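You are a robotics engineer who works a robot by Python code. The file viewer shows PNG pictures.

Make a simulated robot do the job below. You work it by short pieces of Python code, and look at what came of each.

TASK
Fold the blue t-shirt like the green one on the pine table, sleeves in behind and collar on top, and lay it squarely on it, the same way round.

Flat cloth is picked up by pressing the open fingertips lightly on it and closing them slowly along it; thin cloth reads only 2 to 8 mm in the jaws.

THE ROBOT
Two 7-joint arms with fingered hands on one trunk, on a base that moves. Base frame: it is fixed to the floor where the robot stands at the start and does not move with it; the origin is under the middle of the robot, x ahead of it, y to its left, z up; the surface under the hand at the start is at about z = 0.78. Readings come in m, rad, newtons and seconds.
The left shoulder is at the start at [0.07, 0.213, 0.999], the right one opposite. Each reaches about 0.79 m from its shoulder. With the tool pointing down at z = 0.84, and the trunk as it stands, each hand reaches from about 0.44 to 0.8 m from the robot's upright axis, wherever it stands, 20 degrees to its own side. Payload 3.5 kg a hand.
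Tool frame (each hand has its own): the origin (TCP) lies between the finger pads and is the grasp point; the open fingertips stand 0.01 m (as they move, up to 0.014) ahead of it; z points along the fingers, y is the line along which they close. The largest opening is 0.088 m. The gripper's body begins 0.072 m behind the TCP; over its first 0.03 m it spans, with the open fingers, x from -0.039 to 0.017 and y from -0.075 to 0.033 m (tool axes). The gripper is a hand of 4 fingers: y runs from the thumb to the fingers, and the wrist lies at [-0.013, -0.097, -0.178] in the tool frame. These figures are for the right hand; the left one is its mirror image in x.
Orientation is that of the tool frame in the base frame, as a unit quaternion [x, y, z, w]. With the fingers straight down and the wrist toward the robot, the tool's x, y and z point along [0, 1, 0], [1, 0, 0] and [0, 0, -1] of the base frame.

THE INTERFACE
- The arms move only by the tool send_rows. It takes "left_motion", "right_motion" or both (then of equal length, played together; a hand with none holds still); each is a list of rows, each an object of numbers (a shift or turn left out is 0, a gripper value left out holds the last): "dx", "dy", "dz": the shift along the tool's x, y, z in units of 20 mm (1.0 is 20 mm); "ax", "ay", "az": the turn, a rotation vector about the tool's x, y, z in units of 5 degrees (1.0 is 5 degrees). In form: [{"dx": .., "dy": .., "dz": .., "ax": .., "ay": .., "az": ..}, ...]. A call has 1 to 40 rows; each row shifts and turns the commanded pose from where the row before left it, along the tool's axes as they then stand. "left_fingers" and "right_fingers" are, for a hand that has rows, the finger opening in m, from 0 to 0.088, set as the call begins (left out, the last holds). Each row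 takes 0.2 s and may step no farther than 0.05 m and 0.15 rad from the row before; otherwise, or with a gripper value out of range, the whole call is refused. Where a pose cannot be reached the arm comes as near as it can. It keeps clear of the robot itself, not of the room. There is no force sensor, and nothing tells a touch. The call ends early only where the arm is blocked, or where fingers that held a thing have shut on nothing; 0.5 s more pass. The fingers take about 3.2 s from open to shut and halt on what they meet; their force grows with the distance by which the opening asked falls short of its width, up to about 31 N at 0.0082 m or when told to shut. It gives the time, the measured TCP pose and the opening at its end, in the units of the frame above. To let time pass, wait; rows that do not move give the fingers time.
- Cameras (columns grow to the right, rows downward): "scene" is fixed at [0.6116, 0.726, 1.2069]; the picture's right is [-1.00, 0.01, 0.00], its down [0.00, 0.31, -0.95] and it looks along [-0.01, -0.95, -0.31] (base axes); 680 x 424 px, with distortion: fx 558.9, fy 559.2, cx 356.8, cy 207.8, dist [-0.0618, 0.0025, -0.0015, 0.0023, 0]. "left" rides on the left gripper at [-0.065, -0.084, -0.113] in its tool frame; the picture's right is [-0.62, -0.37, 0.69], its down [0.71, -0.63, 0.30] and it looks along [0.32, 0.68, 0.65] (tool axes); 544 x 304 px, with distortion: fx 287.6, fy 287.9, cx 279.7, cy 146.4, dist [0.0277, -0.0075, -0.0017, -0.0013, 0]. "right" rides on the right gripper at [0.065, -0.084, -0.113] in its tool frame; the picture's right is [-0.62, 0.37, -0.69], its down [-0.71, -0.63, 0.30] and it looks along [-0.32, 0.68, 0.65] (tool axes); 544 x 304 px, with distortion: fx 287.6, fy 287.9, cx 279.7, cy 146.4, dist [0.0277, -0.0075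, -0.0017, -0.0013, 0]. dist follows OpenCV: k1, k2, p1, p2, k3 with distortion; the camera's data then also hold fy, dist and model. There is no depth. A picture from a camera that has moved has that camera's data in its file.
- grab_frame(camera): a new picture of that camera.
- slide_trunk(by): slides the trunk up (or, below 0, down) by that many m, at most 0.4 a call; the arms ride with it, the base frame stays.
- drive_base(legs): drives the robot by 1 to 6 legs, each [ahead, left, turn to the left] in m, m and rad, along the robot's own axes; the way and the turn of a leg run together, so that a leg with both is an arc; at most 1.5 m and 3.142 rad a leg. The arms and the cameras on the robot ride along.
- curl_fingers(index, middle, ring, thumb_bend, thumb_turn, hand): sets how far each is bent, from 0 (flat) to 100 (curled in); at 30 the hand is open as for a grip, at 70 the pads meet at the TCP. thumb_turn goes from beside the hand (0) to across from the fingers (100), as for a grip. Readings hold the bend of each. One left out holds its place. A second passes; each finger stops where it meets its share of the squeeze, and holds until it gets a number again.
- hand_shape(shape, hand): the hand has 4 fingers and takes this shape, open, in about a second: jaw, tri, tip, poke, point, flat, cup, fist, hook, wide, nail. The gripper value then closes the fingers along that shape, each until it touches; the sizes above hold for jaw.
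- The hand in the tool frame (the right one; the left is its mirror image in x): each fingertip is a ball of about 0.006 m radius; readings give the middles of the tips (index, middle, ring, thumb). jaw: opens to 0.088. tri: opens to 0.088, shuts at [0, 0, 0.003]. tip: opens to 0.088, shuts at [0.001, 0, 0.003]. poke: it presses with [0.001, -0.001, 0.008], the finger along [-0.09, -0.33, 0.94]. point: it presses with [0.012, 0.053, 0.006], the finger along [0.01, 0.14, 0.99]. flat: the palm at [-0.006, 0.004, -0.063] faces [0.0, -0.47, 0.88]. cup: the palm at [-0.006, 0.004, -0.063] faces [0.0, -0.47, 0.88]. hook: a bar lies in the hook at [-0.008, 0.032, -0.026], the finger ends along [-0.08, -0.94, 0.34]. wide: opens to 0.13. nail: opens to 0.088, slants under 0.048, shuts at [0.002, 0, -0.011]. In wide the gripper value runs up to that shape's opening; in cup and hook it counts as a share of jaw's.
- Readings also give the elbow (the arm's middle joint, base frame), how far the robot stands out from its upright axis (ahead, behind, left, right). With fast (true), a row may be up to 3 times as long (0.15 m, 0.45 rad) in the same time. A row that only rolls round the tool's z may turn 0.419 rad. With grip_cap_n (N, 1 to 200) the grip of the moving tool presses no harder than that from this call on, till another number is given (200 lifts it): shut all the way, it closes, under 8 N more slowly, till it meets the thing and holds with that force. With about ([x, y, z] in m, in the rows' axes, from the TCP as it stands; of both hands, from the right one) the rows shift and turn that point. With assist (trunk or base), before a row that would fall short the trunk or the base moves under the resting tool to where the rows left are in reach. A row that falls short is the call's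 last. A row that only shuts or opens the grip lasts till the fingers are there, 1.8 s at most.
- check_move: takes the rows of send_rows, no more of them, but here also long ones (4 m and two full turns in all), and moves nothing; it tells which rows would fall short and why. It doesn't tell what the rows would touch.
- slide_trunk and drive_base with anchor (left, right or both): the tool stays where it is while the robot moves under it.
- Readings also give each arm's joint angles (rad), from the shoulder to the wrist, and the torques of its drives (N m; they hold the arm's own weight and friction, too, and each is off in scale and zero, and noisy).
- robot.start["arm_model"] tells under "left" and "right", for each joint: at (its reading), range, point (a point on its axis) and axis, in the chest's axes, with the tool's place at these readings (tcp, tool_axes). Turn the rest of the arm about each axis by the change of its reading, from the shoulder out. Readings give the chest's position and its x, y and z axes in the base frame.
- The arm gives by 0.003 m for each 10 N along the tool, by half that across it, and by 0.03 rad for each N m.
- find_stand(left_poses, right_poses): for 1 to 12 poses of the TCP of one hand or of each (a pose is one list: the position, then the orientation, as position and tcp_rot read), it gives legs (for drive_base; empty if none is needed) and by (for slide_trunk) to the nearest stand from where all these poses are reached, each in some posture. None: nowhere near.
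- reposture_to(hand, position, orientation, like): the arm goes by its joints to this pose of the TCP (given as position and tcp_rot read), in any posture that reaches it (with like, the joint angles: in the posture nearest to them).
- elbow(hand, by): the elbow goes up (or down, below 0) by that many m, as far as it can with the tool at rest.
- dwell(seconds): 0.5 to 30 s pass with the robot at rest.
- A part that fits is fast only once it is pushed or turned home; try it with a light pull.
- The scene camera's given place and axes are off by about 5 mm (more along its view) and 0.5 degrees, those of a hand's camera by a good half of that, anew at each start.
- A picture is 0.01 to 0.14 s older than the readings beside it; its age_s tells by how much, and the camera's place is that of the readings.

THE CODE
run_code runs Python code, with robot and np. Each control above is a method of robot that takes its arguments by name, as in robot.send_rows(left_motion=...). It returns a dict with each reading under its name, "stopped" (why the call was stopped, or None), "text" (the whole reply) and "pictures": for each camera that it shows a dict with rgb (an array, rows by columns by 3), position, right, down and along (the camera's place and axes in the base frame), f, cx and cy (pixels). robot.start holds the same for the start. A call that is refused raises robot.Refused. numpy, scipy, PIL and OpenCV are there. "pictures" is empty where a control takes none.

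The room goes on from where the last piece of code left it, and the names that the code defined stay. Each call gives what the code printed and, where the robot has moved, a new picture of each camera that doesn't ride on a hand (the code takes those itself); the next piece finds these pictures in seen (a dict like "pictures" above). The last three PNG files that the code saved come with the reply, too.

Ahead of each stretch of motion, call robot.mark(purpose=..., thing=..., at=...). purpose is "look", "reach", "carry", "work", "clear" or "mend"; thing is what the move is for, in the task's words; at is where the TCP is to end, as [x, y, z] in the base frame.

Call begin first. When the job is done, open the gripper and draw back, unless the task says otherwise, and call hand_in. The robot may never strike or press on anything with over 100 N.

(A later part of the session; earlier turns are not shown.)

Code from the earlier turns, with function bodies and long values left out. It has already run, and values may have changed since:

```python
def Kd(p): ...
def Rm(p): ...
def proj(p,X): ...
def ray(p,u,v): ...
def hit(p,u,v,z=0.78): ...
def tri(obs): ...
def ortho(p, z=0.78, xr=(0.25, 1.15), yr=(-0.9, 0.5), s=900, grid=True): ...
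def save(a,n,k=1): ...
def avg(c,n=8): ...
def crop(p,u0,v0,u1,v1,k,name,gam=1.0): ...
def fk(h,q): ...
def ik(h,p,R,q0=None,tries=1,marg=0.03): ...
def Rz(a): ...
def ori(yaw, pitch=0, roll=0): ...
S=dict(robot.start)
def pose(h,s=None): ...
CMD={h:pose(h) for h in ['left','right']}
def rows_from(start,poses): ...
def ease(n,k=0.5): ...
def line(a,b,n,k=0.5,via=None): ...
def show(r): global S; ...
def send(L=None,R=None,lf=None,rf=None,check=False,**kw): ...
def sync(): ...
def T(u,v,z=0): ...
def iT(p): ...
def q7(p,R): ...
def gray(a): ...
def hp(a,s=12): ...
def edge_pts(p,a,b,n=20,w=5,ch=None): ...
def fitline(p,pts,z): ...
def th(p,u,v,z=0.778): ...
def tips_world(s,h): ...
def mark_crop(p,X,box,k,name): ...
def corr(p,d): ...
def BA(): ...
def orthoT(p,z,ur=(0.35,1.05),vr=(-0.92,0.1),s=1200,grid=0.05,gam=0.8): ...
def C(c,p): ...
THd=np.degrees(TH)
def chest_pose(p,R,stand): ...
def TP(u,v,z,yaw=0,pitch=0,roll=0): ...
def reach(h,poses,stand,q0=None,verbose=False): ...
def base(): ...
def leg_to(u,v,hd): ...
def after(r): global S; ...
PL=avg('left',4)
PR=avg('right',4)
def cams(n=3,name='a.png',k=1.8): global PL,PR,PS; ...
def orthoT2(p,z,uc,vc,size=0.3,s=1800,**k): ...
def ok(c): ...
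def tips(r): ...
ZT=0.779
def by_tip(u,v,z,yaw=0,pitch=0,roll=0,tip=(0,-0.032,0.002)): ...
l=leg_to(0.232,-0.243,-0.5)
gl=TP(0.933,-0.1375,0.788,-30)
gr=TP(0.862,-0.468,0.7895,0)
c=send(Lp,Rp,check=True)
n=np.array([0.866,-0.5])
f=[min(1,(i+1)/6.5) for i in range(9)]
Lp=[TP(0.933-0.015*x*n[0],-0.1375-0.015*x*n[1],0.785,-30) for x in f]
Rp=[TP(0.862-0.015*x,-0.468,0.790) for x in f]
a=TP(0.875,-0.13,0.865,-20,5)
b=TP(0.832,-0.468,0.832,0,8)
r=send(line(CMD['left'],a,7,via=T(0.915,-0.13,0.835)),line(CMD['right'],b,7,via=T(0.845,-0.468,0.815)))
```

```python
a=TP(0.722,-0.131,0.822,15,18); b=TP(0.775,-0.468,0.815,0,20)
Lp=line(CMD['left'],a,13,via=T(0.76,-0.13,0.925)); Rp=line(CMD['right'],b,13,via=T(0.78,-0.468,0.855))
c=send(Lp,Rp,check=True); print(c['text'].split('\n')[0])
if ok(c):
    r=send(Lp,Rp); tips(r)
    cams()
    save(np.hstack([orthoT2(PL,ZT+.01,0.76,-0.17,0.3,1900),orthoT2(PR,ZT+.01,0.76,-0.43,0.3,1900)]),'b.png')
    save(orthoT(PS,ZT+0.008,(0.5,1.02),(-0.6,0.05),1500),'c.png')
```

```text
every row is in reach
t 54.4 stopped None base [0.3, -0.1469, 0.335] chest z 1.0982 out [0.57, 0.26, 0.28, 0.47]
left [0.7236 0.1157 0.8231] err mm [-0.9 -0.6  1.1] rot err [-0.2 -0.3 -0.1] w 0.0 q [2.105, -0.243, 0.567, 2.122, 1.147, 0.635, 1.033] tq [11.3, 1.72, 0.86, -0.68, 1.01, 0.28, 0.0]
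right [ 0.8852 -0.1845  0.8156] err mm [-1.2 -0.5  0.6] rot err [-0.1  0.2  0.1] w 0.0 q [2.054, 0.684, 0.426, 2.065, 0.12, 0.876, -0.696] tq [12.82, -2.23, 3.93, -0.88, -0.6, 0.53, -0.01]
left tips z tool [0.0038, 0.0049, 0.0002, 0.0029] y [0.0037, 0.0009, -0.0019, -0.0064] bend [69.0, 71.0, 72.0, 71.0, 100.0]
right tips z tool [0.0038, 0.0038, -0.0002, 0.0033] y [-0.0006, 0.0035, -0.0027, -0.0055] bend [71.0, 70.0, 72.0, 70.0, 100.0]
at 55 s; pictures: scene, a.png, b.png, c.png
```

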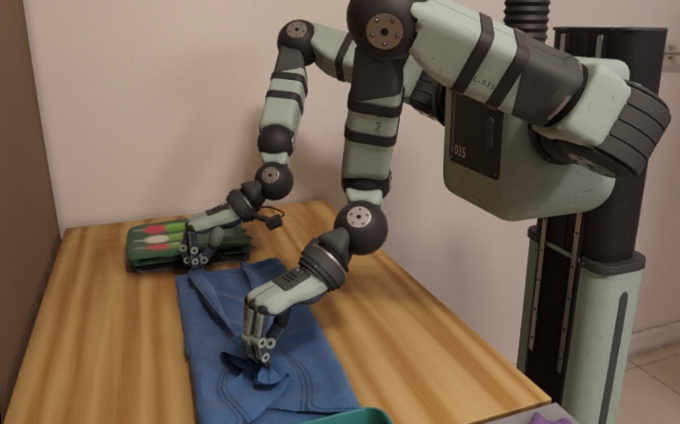

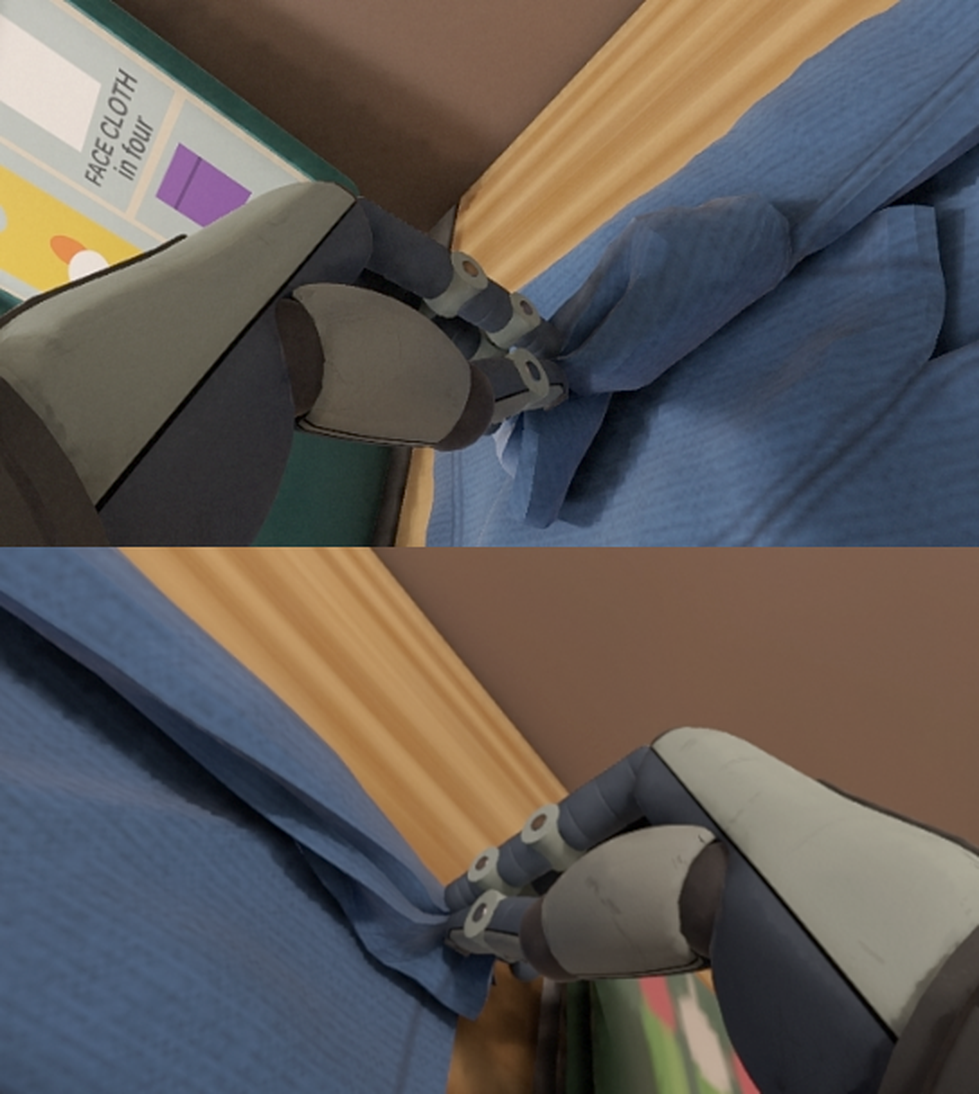

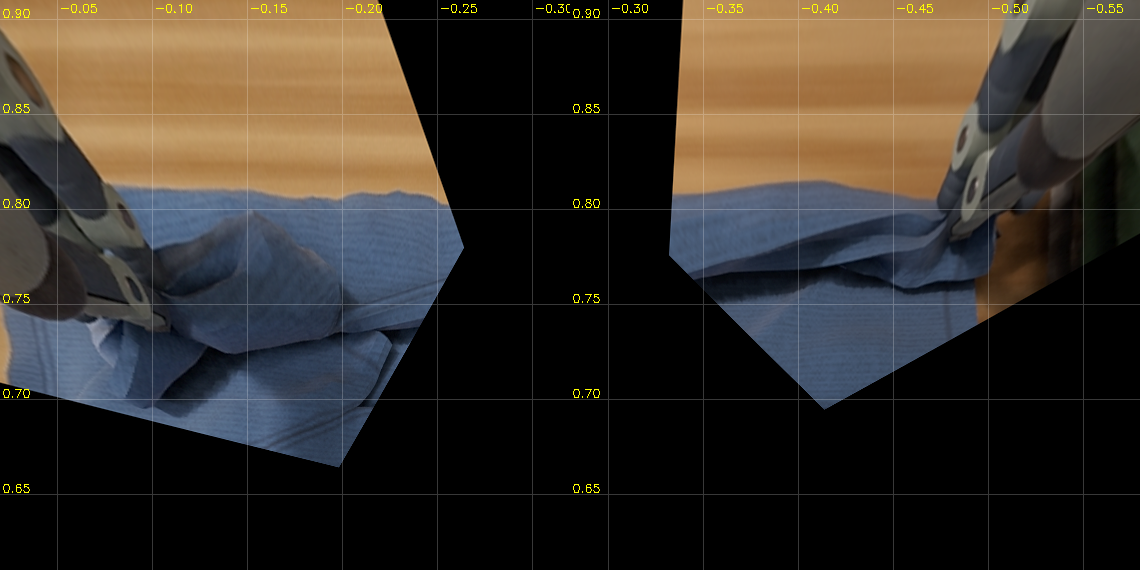

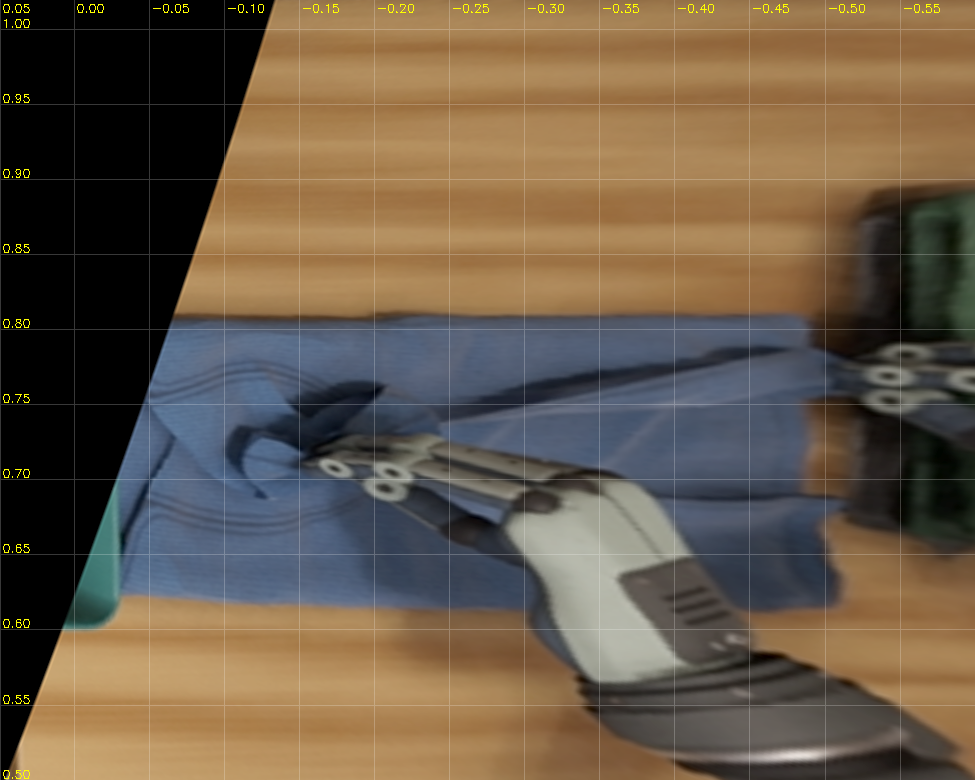

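```python
a=TP(0.738,-0.129,0.820,10,-12); b=TP(0.782,-0.468,0.816,0,-12)
Lp=line(CMD['left'],a,9); Rp=line(CMD['right'],b,9)
c=send(Lp,Rp,check=True); print(c['text'].split('\n')[0])
if ok(c):
    r=send(Lp,Rp,lf=0.06,rf=0.05); tips(r)
    print(np.array([iT(x) for x in tips_world(S,'left')]).round(3),np.array([iT(x) for x in tips_world(S,'right')]).round(3))
    cams()
    save(np.hstack([orthoT2(PL,ZT+.02,0.74,-0.17,0.3,1900),orthoT2(PR,ZT+.015,0.76,-0.43,0.3,1900)]),'b.png')
    crop(PS,160,230,360,424,5,'c.png',0.8)
```

```text
every row is in reach
t 56.9 stopped None base [0.3, -0.1469, 0.335] chest z 1.0986 out [0.61, 0.26, 0.3, 0.42]
left [0.7374 0.1237 0.8209] err mm [-1.5  0.2  0.9] rot err [-0.1  0.2 -0.3] w 0.0602 q [2.183, 0.127, 0.567, 1.862, 0.654, 0.061, 0.197] tq [13.82, 0.82, 2.69, -2.44, 0.19, 0.25, -0.03]
right [ 0.8912 -0.1812  0.817 ] err mm [-1.9  0.5  1. ] rot err [ 0.1  0.1 -0.2] w 0.0506 q [2.096, 0.508, 0.574, 1.691, 0.611, 0.021, -0.44] tq [14.85, -1.13, 4.03, -2.65, -0.29, 0.32, -0.08]
left tips z tool [0.0029, 0.0028, 0.0002, 0.0015] y [0.0364, 0.0356, 0.0356, -0.0372] bend [42.0, 43.0, 43.0, 43.0, 99.0]
right tips z tool [0.0032, 0.0033, 0.0, 0.0024] y [0.0315, 0.031, 0.0319, -0.0314] bend [47.0, 47.0, 47.0, 47.0, 100.0]
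[[ 0.772 -0.127  0.81 ]
 [ 0.769 -0.114  0.811]
 [ 0.767 -0.1    0.813]
 [ 0.7   -0.134  0.827]] [[ 0.811 -0.462  0.807]
 [ 0.81  -0.477  0.807]
 [ 0.812 -0.49   0.81 ]
 [ 0.749 -0.467  0.821]]
at 57 s; pictures: scene, a.png, b.png, c.png
```

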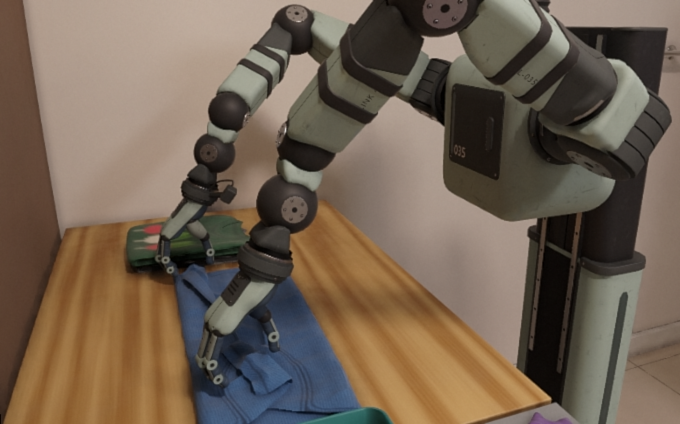

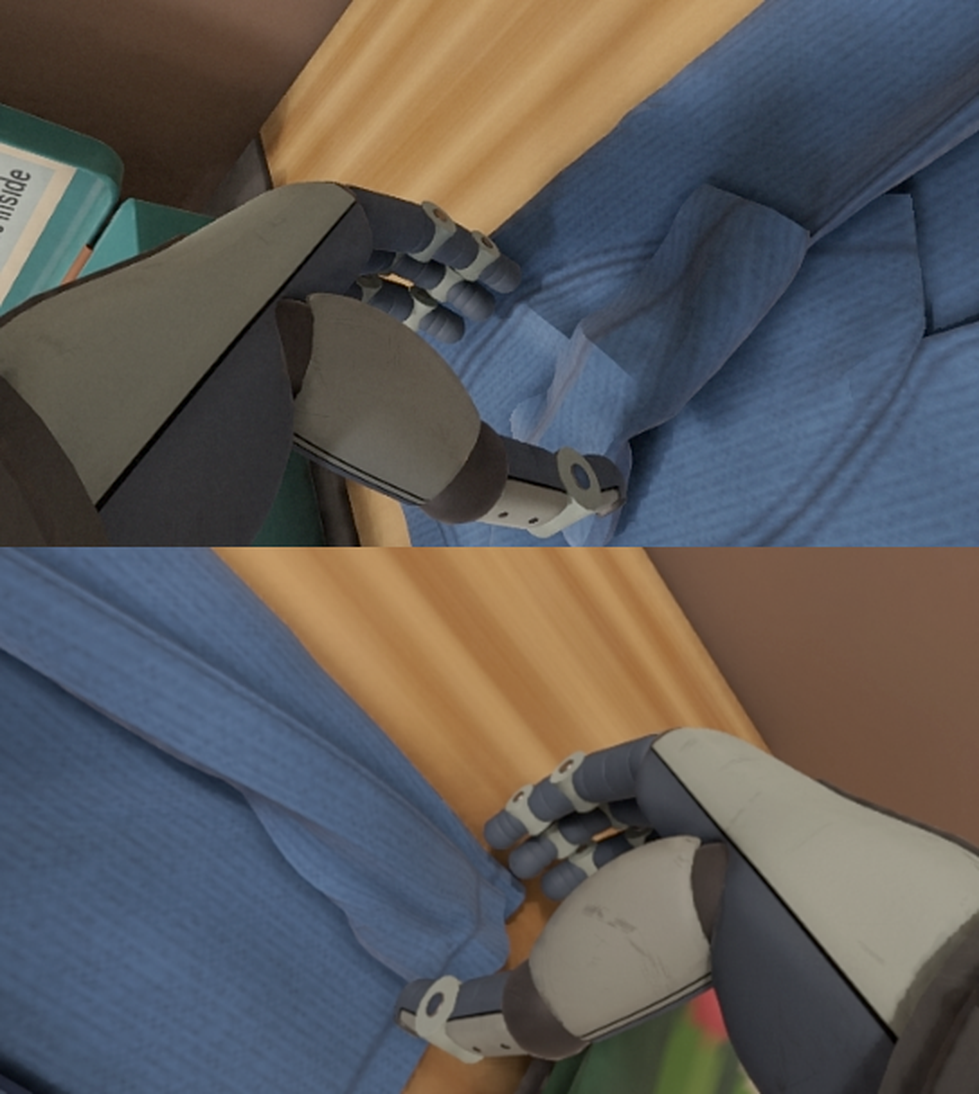

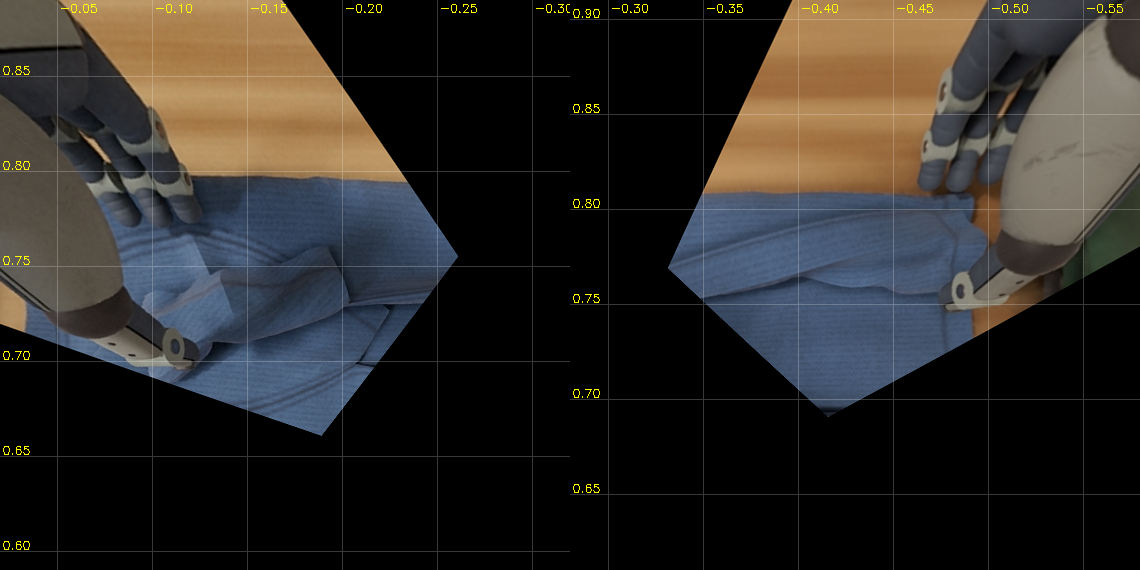

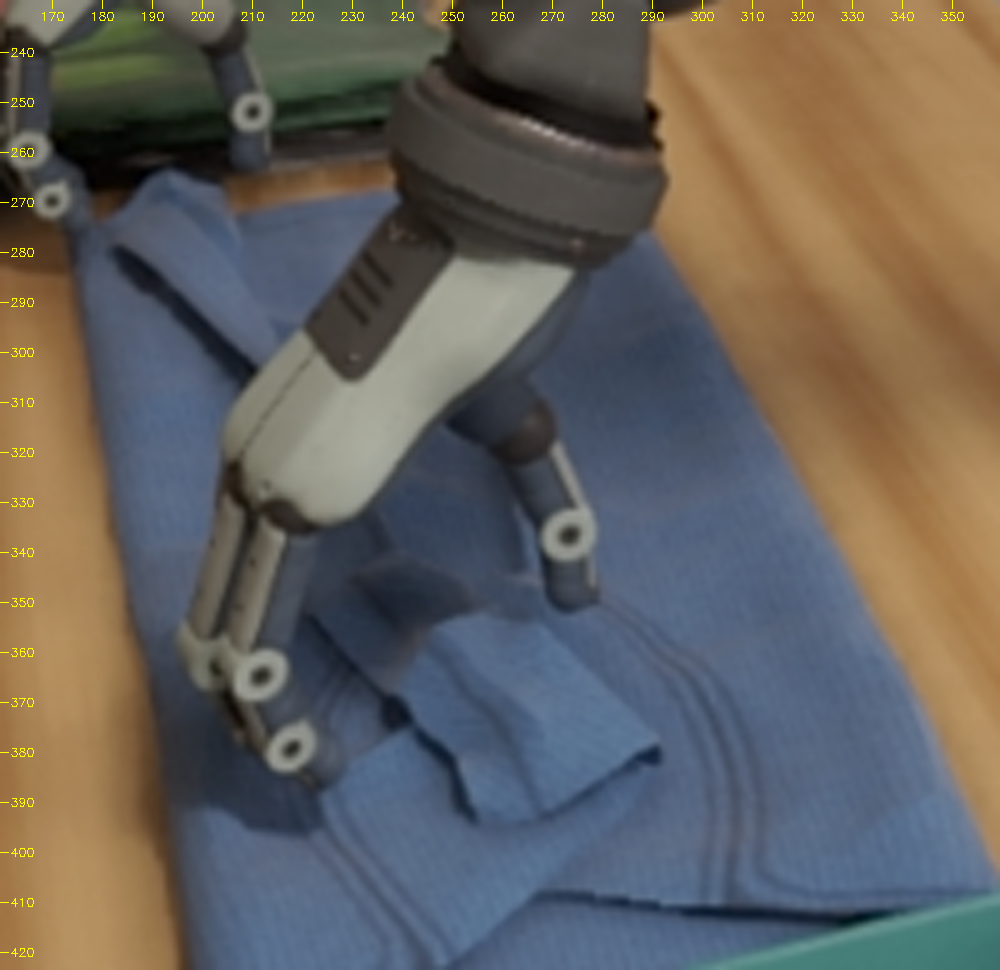

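```python
tL=(0.002,0.036,0.003); tR=(-0.002,0.031,0.003)
a1=by_tip(0.757,-0.122,0.7965,5,-15,tip=tL); a2=by_tip(0.632,-0.120,0.7945,0,-15,tip=tL); a3=TP(0.62,-0.125,0.88,0,-5)
b1=by_tip(0.797,-0.464,0.7995,0,-15,tip=tR); b2=by_tip(0.715,-0.464,0.7965,0,-15,tip=tR); b3=TP(0.67,-0.465,0.88,0,-5)
Lp=line(CMD['left'],a1,3,k=0.2,via=by_tip(0.77,-0.122,0.799,8,-14,tip=tL)[0])+line(a1,a2,11,k=0.1)+line(a2,a3,5,via=a2[0]+T(-0.005,0,0.04))
Rp=line(CMD['right'],b1,3,k=0.2)+line(b1,b2,11,k=0.1)+line(b2,b3,5,via=b2[0]+T(-0.01,0,0.04))
c=send(Lp,Rp,check=True); print(c['text'].split('\n')[0])
if ok(c):
    r=send(Lp,Rp)
    cams()
    save(np.hstack([orthoT2(PL,ZT+.012,0.71,-0.15,0.3,1900),orthoT2(PR,ZT+.01,0.71,-0.43,0.3,1900)]),'b.png')
    crop(PS,160,230,380,424,5,'c.png',0.8)
```

```text
every row is in reach
t 61.2 stopped None base [0.3, -0.1469, 0.335] chest z 1.0989 out [0.5, 0.26, 0.32, 0.47]
left [0.6254 0.0881 0.8815] err mm [-0.9  0.1  1.5] rot err [-0.2 -0.2 -0.2] w 0.0602 q [2.506, 0.175, 0.661, 2.471, 0.717, 0.33, 0.401] tq [8.89, 0.93, 1.58, -1.46, 0.19, 0.36, -0.01]
right [ 0.7847 -0.2164  0.8811] err mm [-1.7 -0.3  1.1] rot err [0.2 0.1 0.2] w 0.0506 q [2.461, 0.717, 0.538, 2.314, 0.766, 0.298, -0.246] tq [9.35, -4.1, 4.71, -2.24, -0.15, 0.3, -0.07]
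at 61 s; pictures: scene, a.png, b.png, c.png
```

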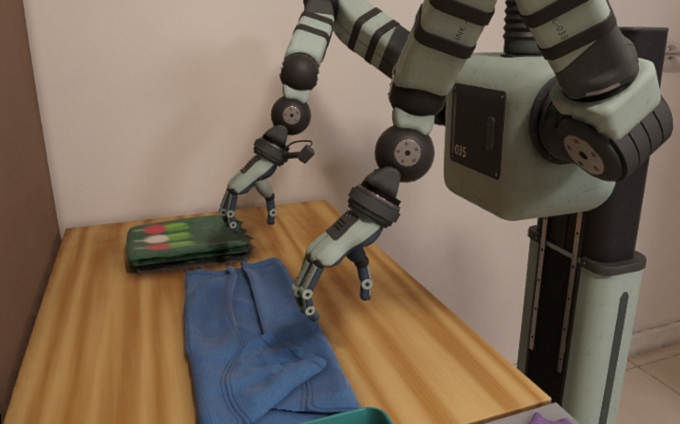

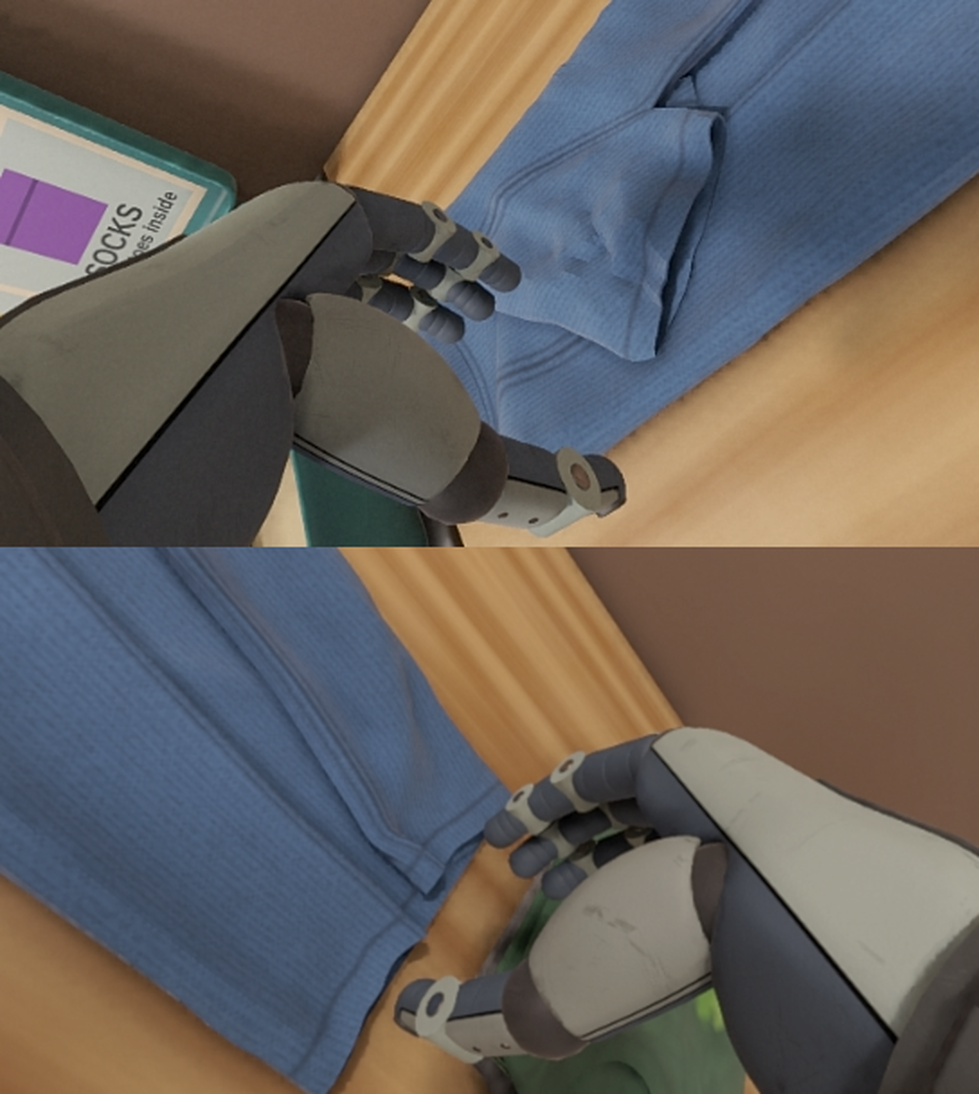

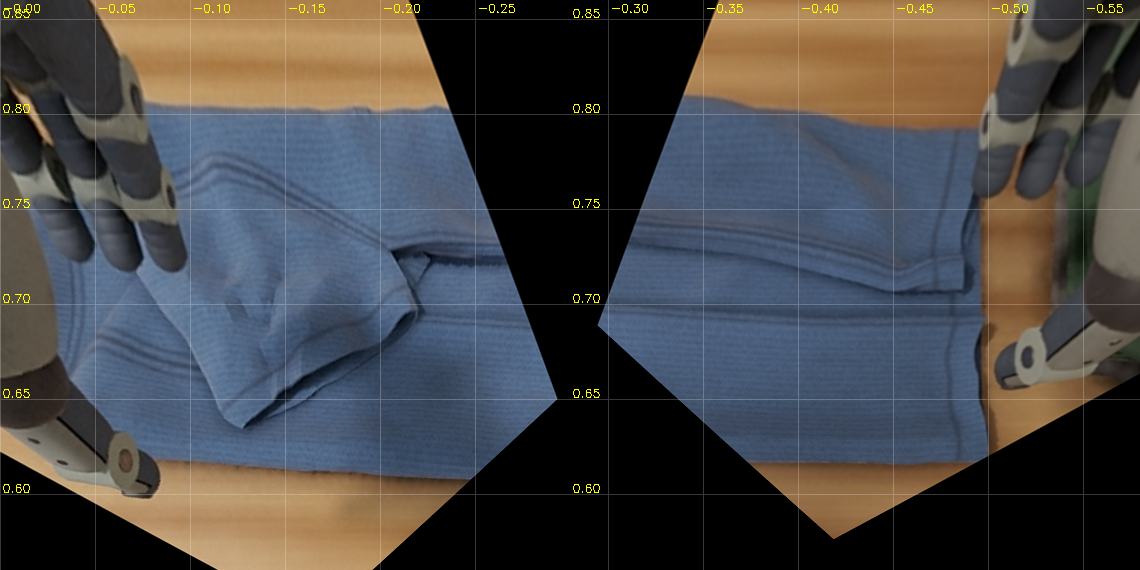

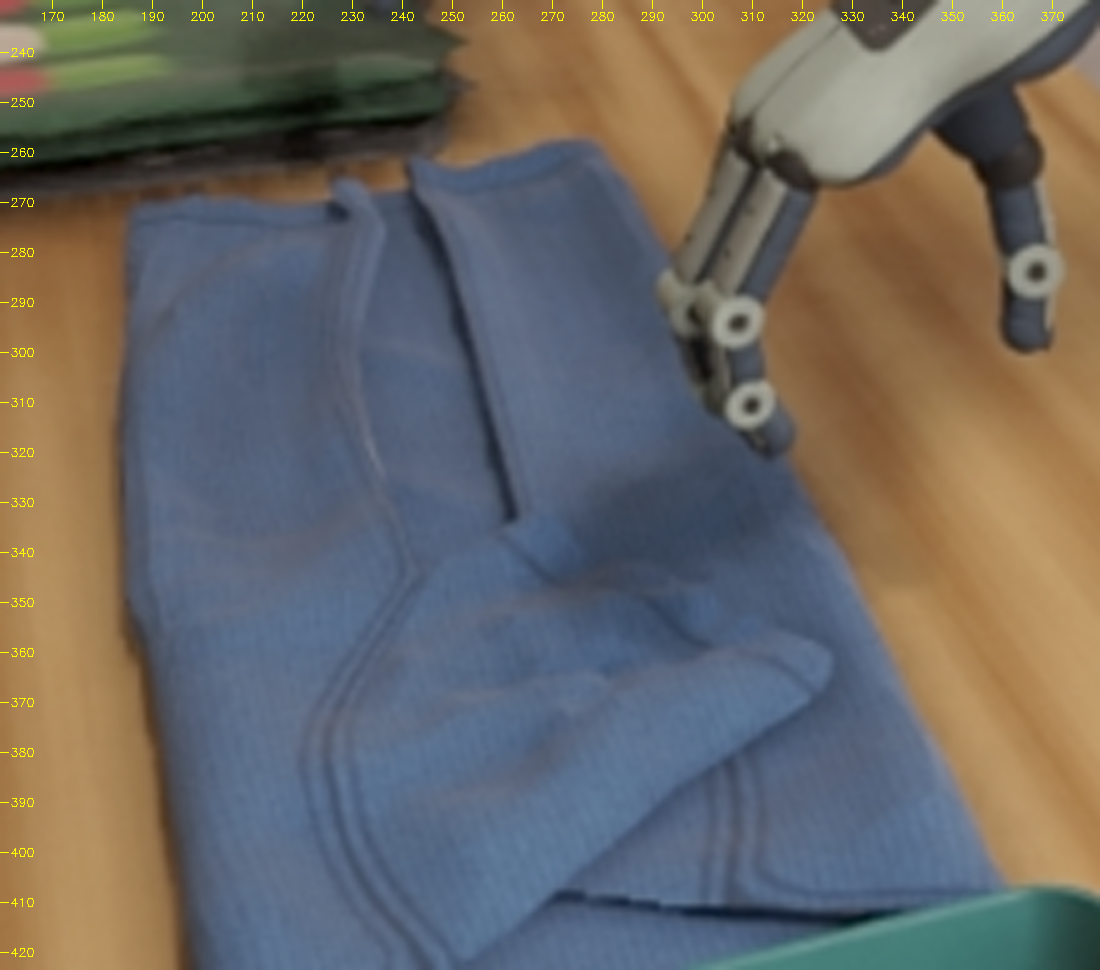

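```python
def cur_stand():
    b=base(); x=iT([b[0],b[1],0]); return (x[0],x[1],np.degrees(b[2])-THd,S['chest position'][2])
st=cur_stand(); print(st)
def fold_path(u,yaw,roll=0):
    return [TP(u,v,z,yaw,0,roll) for v,z in [(-0.04,0.79),(-0.12,0.88),(-0.25,0.91),(-0.38,0.87),(-0.455,0.81),(-0.50,0.81)]]
for h,u,yaws in [('left',0.775,[-90,-75,-60]),('right',0.645,[90,75,60]),('left',0.645,[-90,-75,-60]),('right',0.775,[90,75,60])]:
    for y in yaws:
        print(h,u,y,reach(h,fold_path(u,y),st),reach(h,fold_path(u,y),st[:3]+(1.02,)))
```

```text
(np.float64(0.23417232711056424), np.float64(-0.23820774801761357), np.float64(-0.20591386311742), 1.0989)
left 0.775 -90 [0, 0, 0, 0, 18, 43] [0, 0, 0, 0, 12, 37]
left 0.775 -75 [0, 0, 0, 0, 8, 32] [0, 0, 0, 0, 3, 28]
left 0.775 -60 [0, 0, 0, 0, 2, 26] [0, 0, 0, 0, 0, 23]
right 0.645 90 [0, 0, 0, 0, 0, 0] [0, 0, 0, 0, 0, 0]
right 0.645 75 [0, 0, 0, 0, 0, 0] [0, 0, 0, 0, 0, 0]
right 0.645 60 [0, 0, 0, 0, 0, 0] [0, 0, 0, 0, 0, 0]
left 0.645 -90 [0, 0, 0, 0, 0, 0] [0, 0, 0, 0, 0, 0]
left 0.645 -75 [0, 0, 0, 0, 0, 0] [0, 0, 0, 0, 0, 0]
left 0.645 -60 [0, 0, 0, 0, 0, 0] [0, 0, 0, 0, 0, 0]
right 0.775 90 [12, 0, 0, 0, 0, 0] [4, 0, 0, 0, 0, 0]
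right 0.775 75 [1, 0, 0, 0, 0, 0] [0, 0, 0, 0, 0, 0]
right 0.775 60 [0, 0, 0, 0, 0, 0] [0, 0, 0, 0, 0, 0]
at 61 s; pictures: none, as the robot has not moved
```

```python
a=TP(0.642,-0.042,0.835,-72); b=TP(0.772,-0.042,0.835,72,0)
Lp=line(CMD['left'],a,16,via=T(0.62,-0.07,0.89)); Rp=line(CMD['right'],b,16,via=T(0.76,-0.25,0.92))
c=send(Lp,Rp,check=True); print(c['text'].split('\n')[:2])
a2=TP(0.642,-0.04,0.787,-72); b2=TP(0.772,-0.04,0.79,72,0)
c2=send(Lp+line(a,a2,3),Rp+line(b,b2,3),check=True); print(c2['text'].split('\n')[:2])
if ok(c) and ok(c2):
    robot.mark(purpose='reach',thing='the shoulders of the blue t-shirt',at=[float(x) for x in a2[0]])
    r=send(Lp,Rp,lf=0.04,rf=0.04); tips(r)
    cams()
    save(np.hstack([orthoT2(PL,ZT+.008,0.71,-0.08,0.3,1900),orthoT2(PR,ZT+.008,0.71,-0.08,0.3,1900)]),'b.png')
```

```text
['every row is in reach', 'left fingertips at the last pose, as now bent (base frame): [[0.636, 0.142, 0.832], [0.647, 0.151, 0.832], [0.658, 0.159, 0.835], [0.597, 0.204, 0.833]]']
['every row is in reach', 'left fingertips at the last pose, as now bent (base frame): [[0.636, 0.144, 0.784], [0.647, 0.152, 0.784], [0.658, 0.161, 0.787], [0.596, 0.206, 0.785]]']
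t 65.5 stopped None base [0.3, -0.1469, 0.335] chest z 1.098 out [0.58, 0.26, 0.52, 0.28]
left [0.6184 0.1738 0.8353] err mm [-1.1  0.2  0.3] rot err [-0.4  0.1  0. ] w 0.0403 q [2.351, 0.918, 0.337, 2.121, 0.232, -0.264, -1.738] tq [9.46, -5.04, 4.47, -0.97, -0.92, -0.12, -0.04]
right [0.7413 0.2171 0.8357] err mm [-0.8  0.3  0.7] rot err [-0.3 -0.2 -0.1] w 0.04 q [1.803, -0.351, 0.766, 0.899, 0.208, -0.464, -1.03] tq [14.73, 2.29, 3.21, -3.52, -0.74, 0.35, -0.05]
left tips z tool [0.0024, 0.0029, -0.0005, 0.0023] y [0.0262, 0.026, 0.0274, -0.0267] bend [52.0, 52.0, 52.0, 50.0, 100.0]
right tips z tool [0.0031, 0.0027, -0.0002, 0.0025] y [0.026, 0.0265, 0.0277, -0.026] bend [52.0, 52.0, 51.0, 52.0, 100.0]
at 66 s; pictures: scene, a.png, b.png
```

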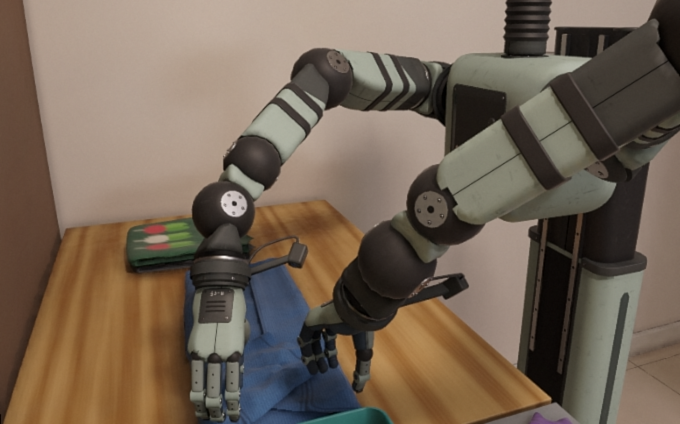

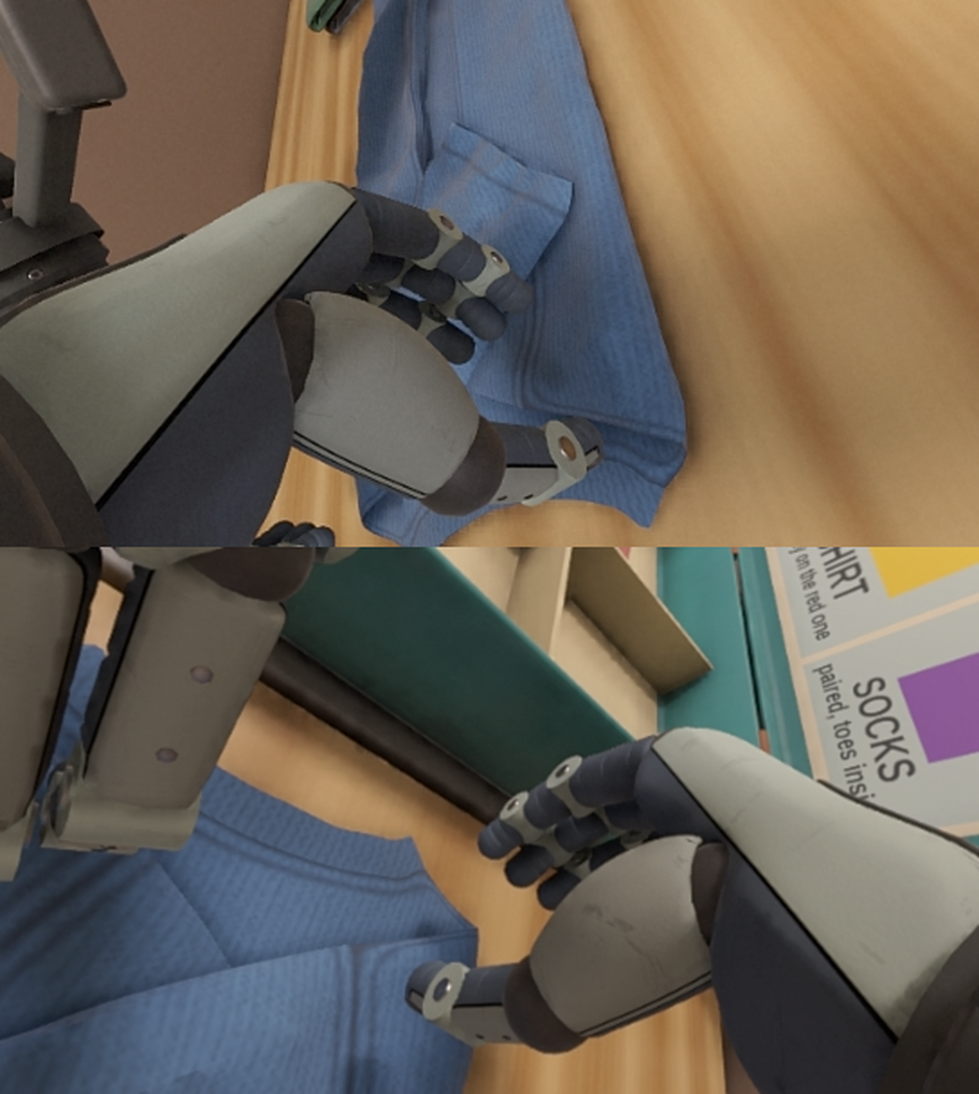

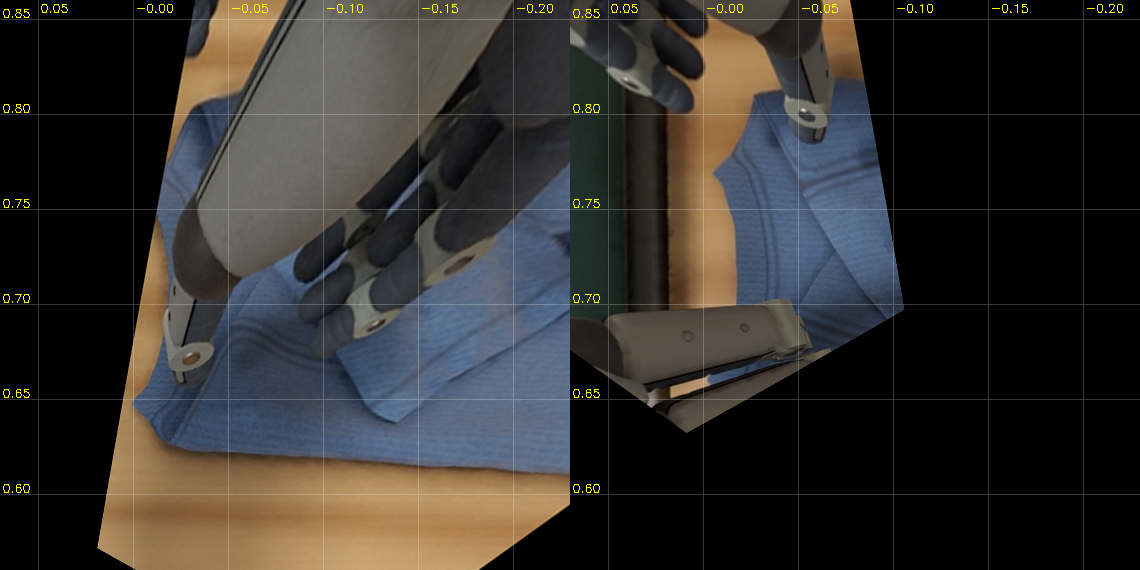

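```python
a=TP(0.645,-0.043,0.7865,-72); b=TP(0.776,-0.05,0.7895,72)
r=send(line(CMD['left'],a,5,via=T(0.645,-0.043,0.81)),line(CMD['right'],b,5,via=T(0.776,-0.05,0.81))); tips(r)
cams()
```

```text
t 67.0 stopped None base [0.3, -0.1469, 0.335] chest z 1.1005 out [0.58, 0.26, 0.52, 0.28]
left [0.622  0.1728 0.7903] err mm [-0.7 -0.9  3.8] rot err [-0.4 -0.7  0. ] w 0.04 q [2.15, 0.899, 0.374, 2.051, 0.145, -0.192, -1.815] tq [7.31, -3.75, 2.19, -0.77, 0.19, 0.18, -0.17]
right [0.7471 0.2109 0.7939] err mm [-1.4  0.3  4.4] rot err [-0.3 -0.5 -0. ] w 0.04 q [1.684, -0.365, 0.703, 0.817, 0.164, -0.449, -1.065] tq [11.64, -0.01, 1.32, -2.54, -0.04, 0.0, -0.11]
left tips z tool [0.0031, 0.0019, -0.0003, 0.0023] y [0.0239, 0.0245, 0.0255, -0.0267] bend [53.0, 53.0, 52.0, 50.0, 100.0]
right tips z tool [0.0031, 0.0027, -0.0002, 0.0021] y [0.026, 0.0265, 0.0277, -0.0272] bend [52.0, 52.0, 52.0, 51.0, 100.0]
at 67 s; pictures: scene, a.png
```

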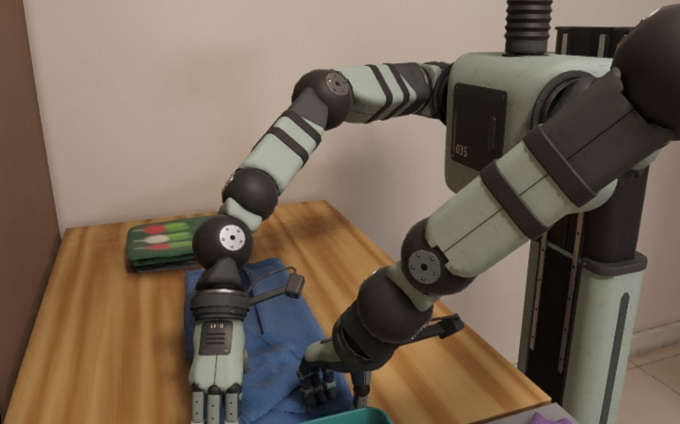

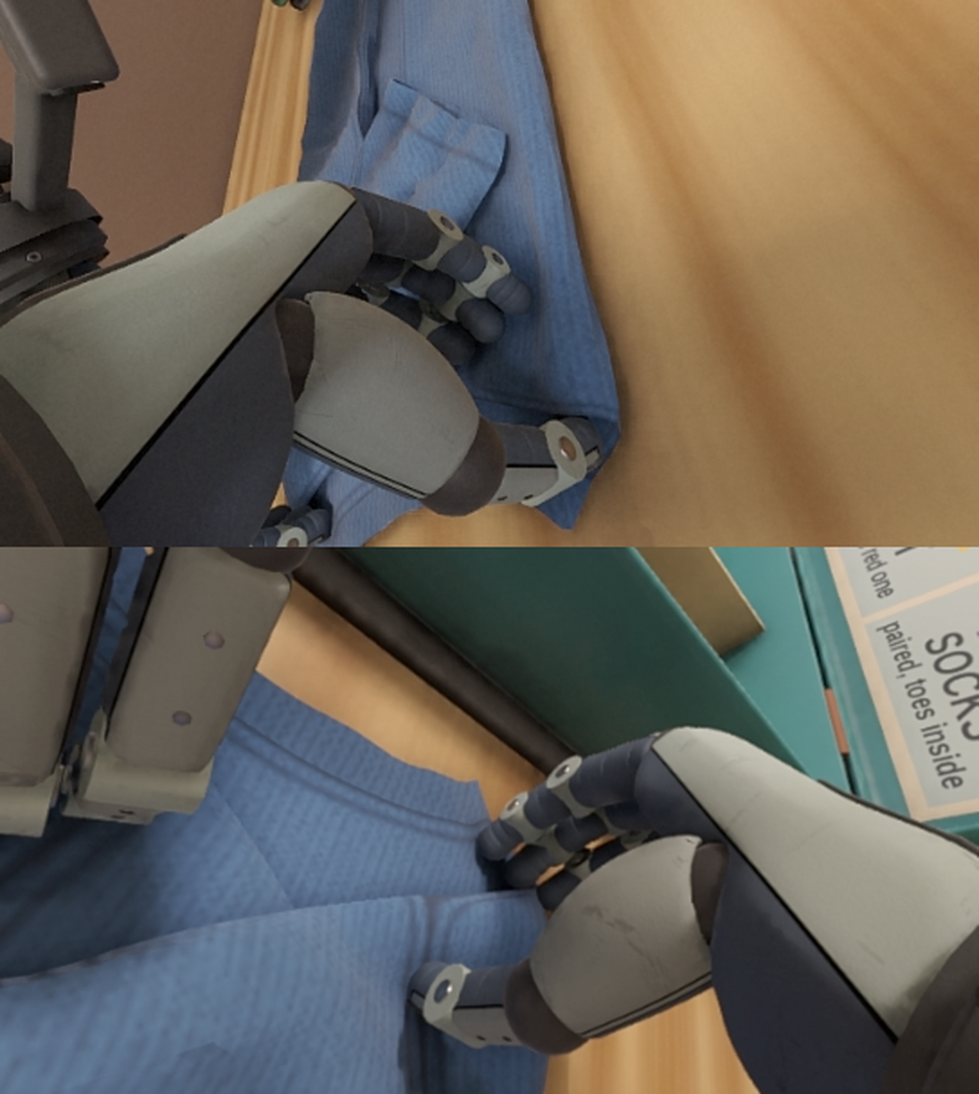

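```python
robot.mark(purpose='work',thing='the collar end of the blue t-shirt',at=[float(x) for x in T(0.645,-0.455,0.81)])
f=[min(1,(i+1)/7) for i in range(10)]
Lp=[TP(0.645+0.021*x*0.31,-0.043-0.021*x*0.95,0.7875,-72) for x in f]
Rp=[TP(0.776-0.017*x*0.31,-0.05-0.017*x*0.95,0.791,72) for x in f]
r=send(Lp,Rp,lf=0.0,rf=0.0); tips(r)
cams(name='b.png')
a=TP(0.649,-0.10,0.865,-78); b=TP(0.773,-0.103,0.868,78)
Lp=line(CMD['left'],a,7,via=T(0.651,-0.068,0.835)); Rp=line(CMD['right'],b,7,via=T(0.771,-0.071,0.838))
c=send(Lp,Rp,check=True); print(c['text'].split('\n')[0])
if ok(c):
    r=send(Lp,Rp); tips(r)
    cams()
    crop(PS,160,230,400,424,5,'c.png',0.8)
```

```text
t 69.5 stopped None base [0.3, -0.1469, 0.335] chest z 1.0984 out [0.58, 0.26, 0.51, 0.28]
left [0.6345 0.1562 0.7909] err mm [-0.9 -0.8  3.4] rot err [-0.2 -0.5  0. ] w 0.0 q [2.122, 0.841, 0.421, 2.049, 0.138, -0.164, -1.756] tq [9.01, -2.93, 2.59, -0.57, -0.08, 0.08, -0.08]
right [0.748  0.194  0.7943] err mm [-0.9  0.4  3.3] rot err [-0.2 -0.5 -0. ] w 0.0 q [1.724, -0.288, 0.757, 0.951, 0.192, -0.384, -1.11] tq [12.53, 1.24, 2.42, -2.02, -0.15, 0.02, -0.1]
left tips z tool [0.0028, 0.0033, 0.0008, 0.002] y [0.0017, 0.0044, -0.0016, -0.0054] bend [71.0, 71.0, 72.0, 71.0, 100.0]
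right tips z tool [0.0036, 0.0033, 0.0008, 0.0024] y [0.0025, 0.0015, -0.0011, -0.0097] bend [69.0, 71.0, 72.0, 67.0, 100.0]
every row is in reach
t 71.7 stopped None base [0.3, -0.1469, 0.335] chest z 1.0985 out [0.58, 0.26, 0.49, 0.27]
left [0.6434 0.122  0.8658] err mm [-2.   0.7  0.8] rot err [-0.2 -0.2 -0.2] w 0.0 q [2.327, 0.766, 0.485, 2.121, 0.225, -0.293, -1.63] tq [10.03, -3.46, 4.18, -1.66, -1.0, -0.18, -0.06]
right [0.7621 0.1595 0.8692] err mm [-1.2 -0.1  1.2] rot err [0.1 0.  0.2] w 0.0 q [1.93, -0.145, 0.785, 1.138, 0.147, -0.506, -1.143] tq [15.28, 1.51, 3.77, -4.15, -0.74, 0.1, -0.01]
left tips z tool [0.0041, 0.004, 0.0008, 0.002] y [0.0016, 0.0036, -0.0016, -0.0054] bend [70.0, 70.0, 72.0, 72.0, 100.0]
right tips z tool [0.004, 0.0034, 0.0008, 0.0019] y [0.0038, 0.0013, -0.0011, -0.0093] bend [69.0, 71.0, 72.0, 68.0, 100.0]
at 72 s; pictures: scene, b.png, a.png, c.png
```

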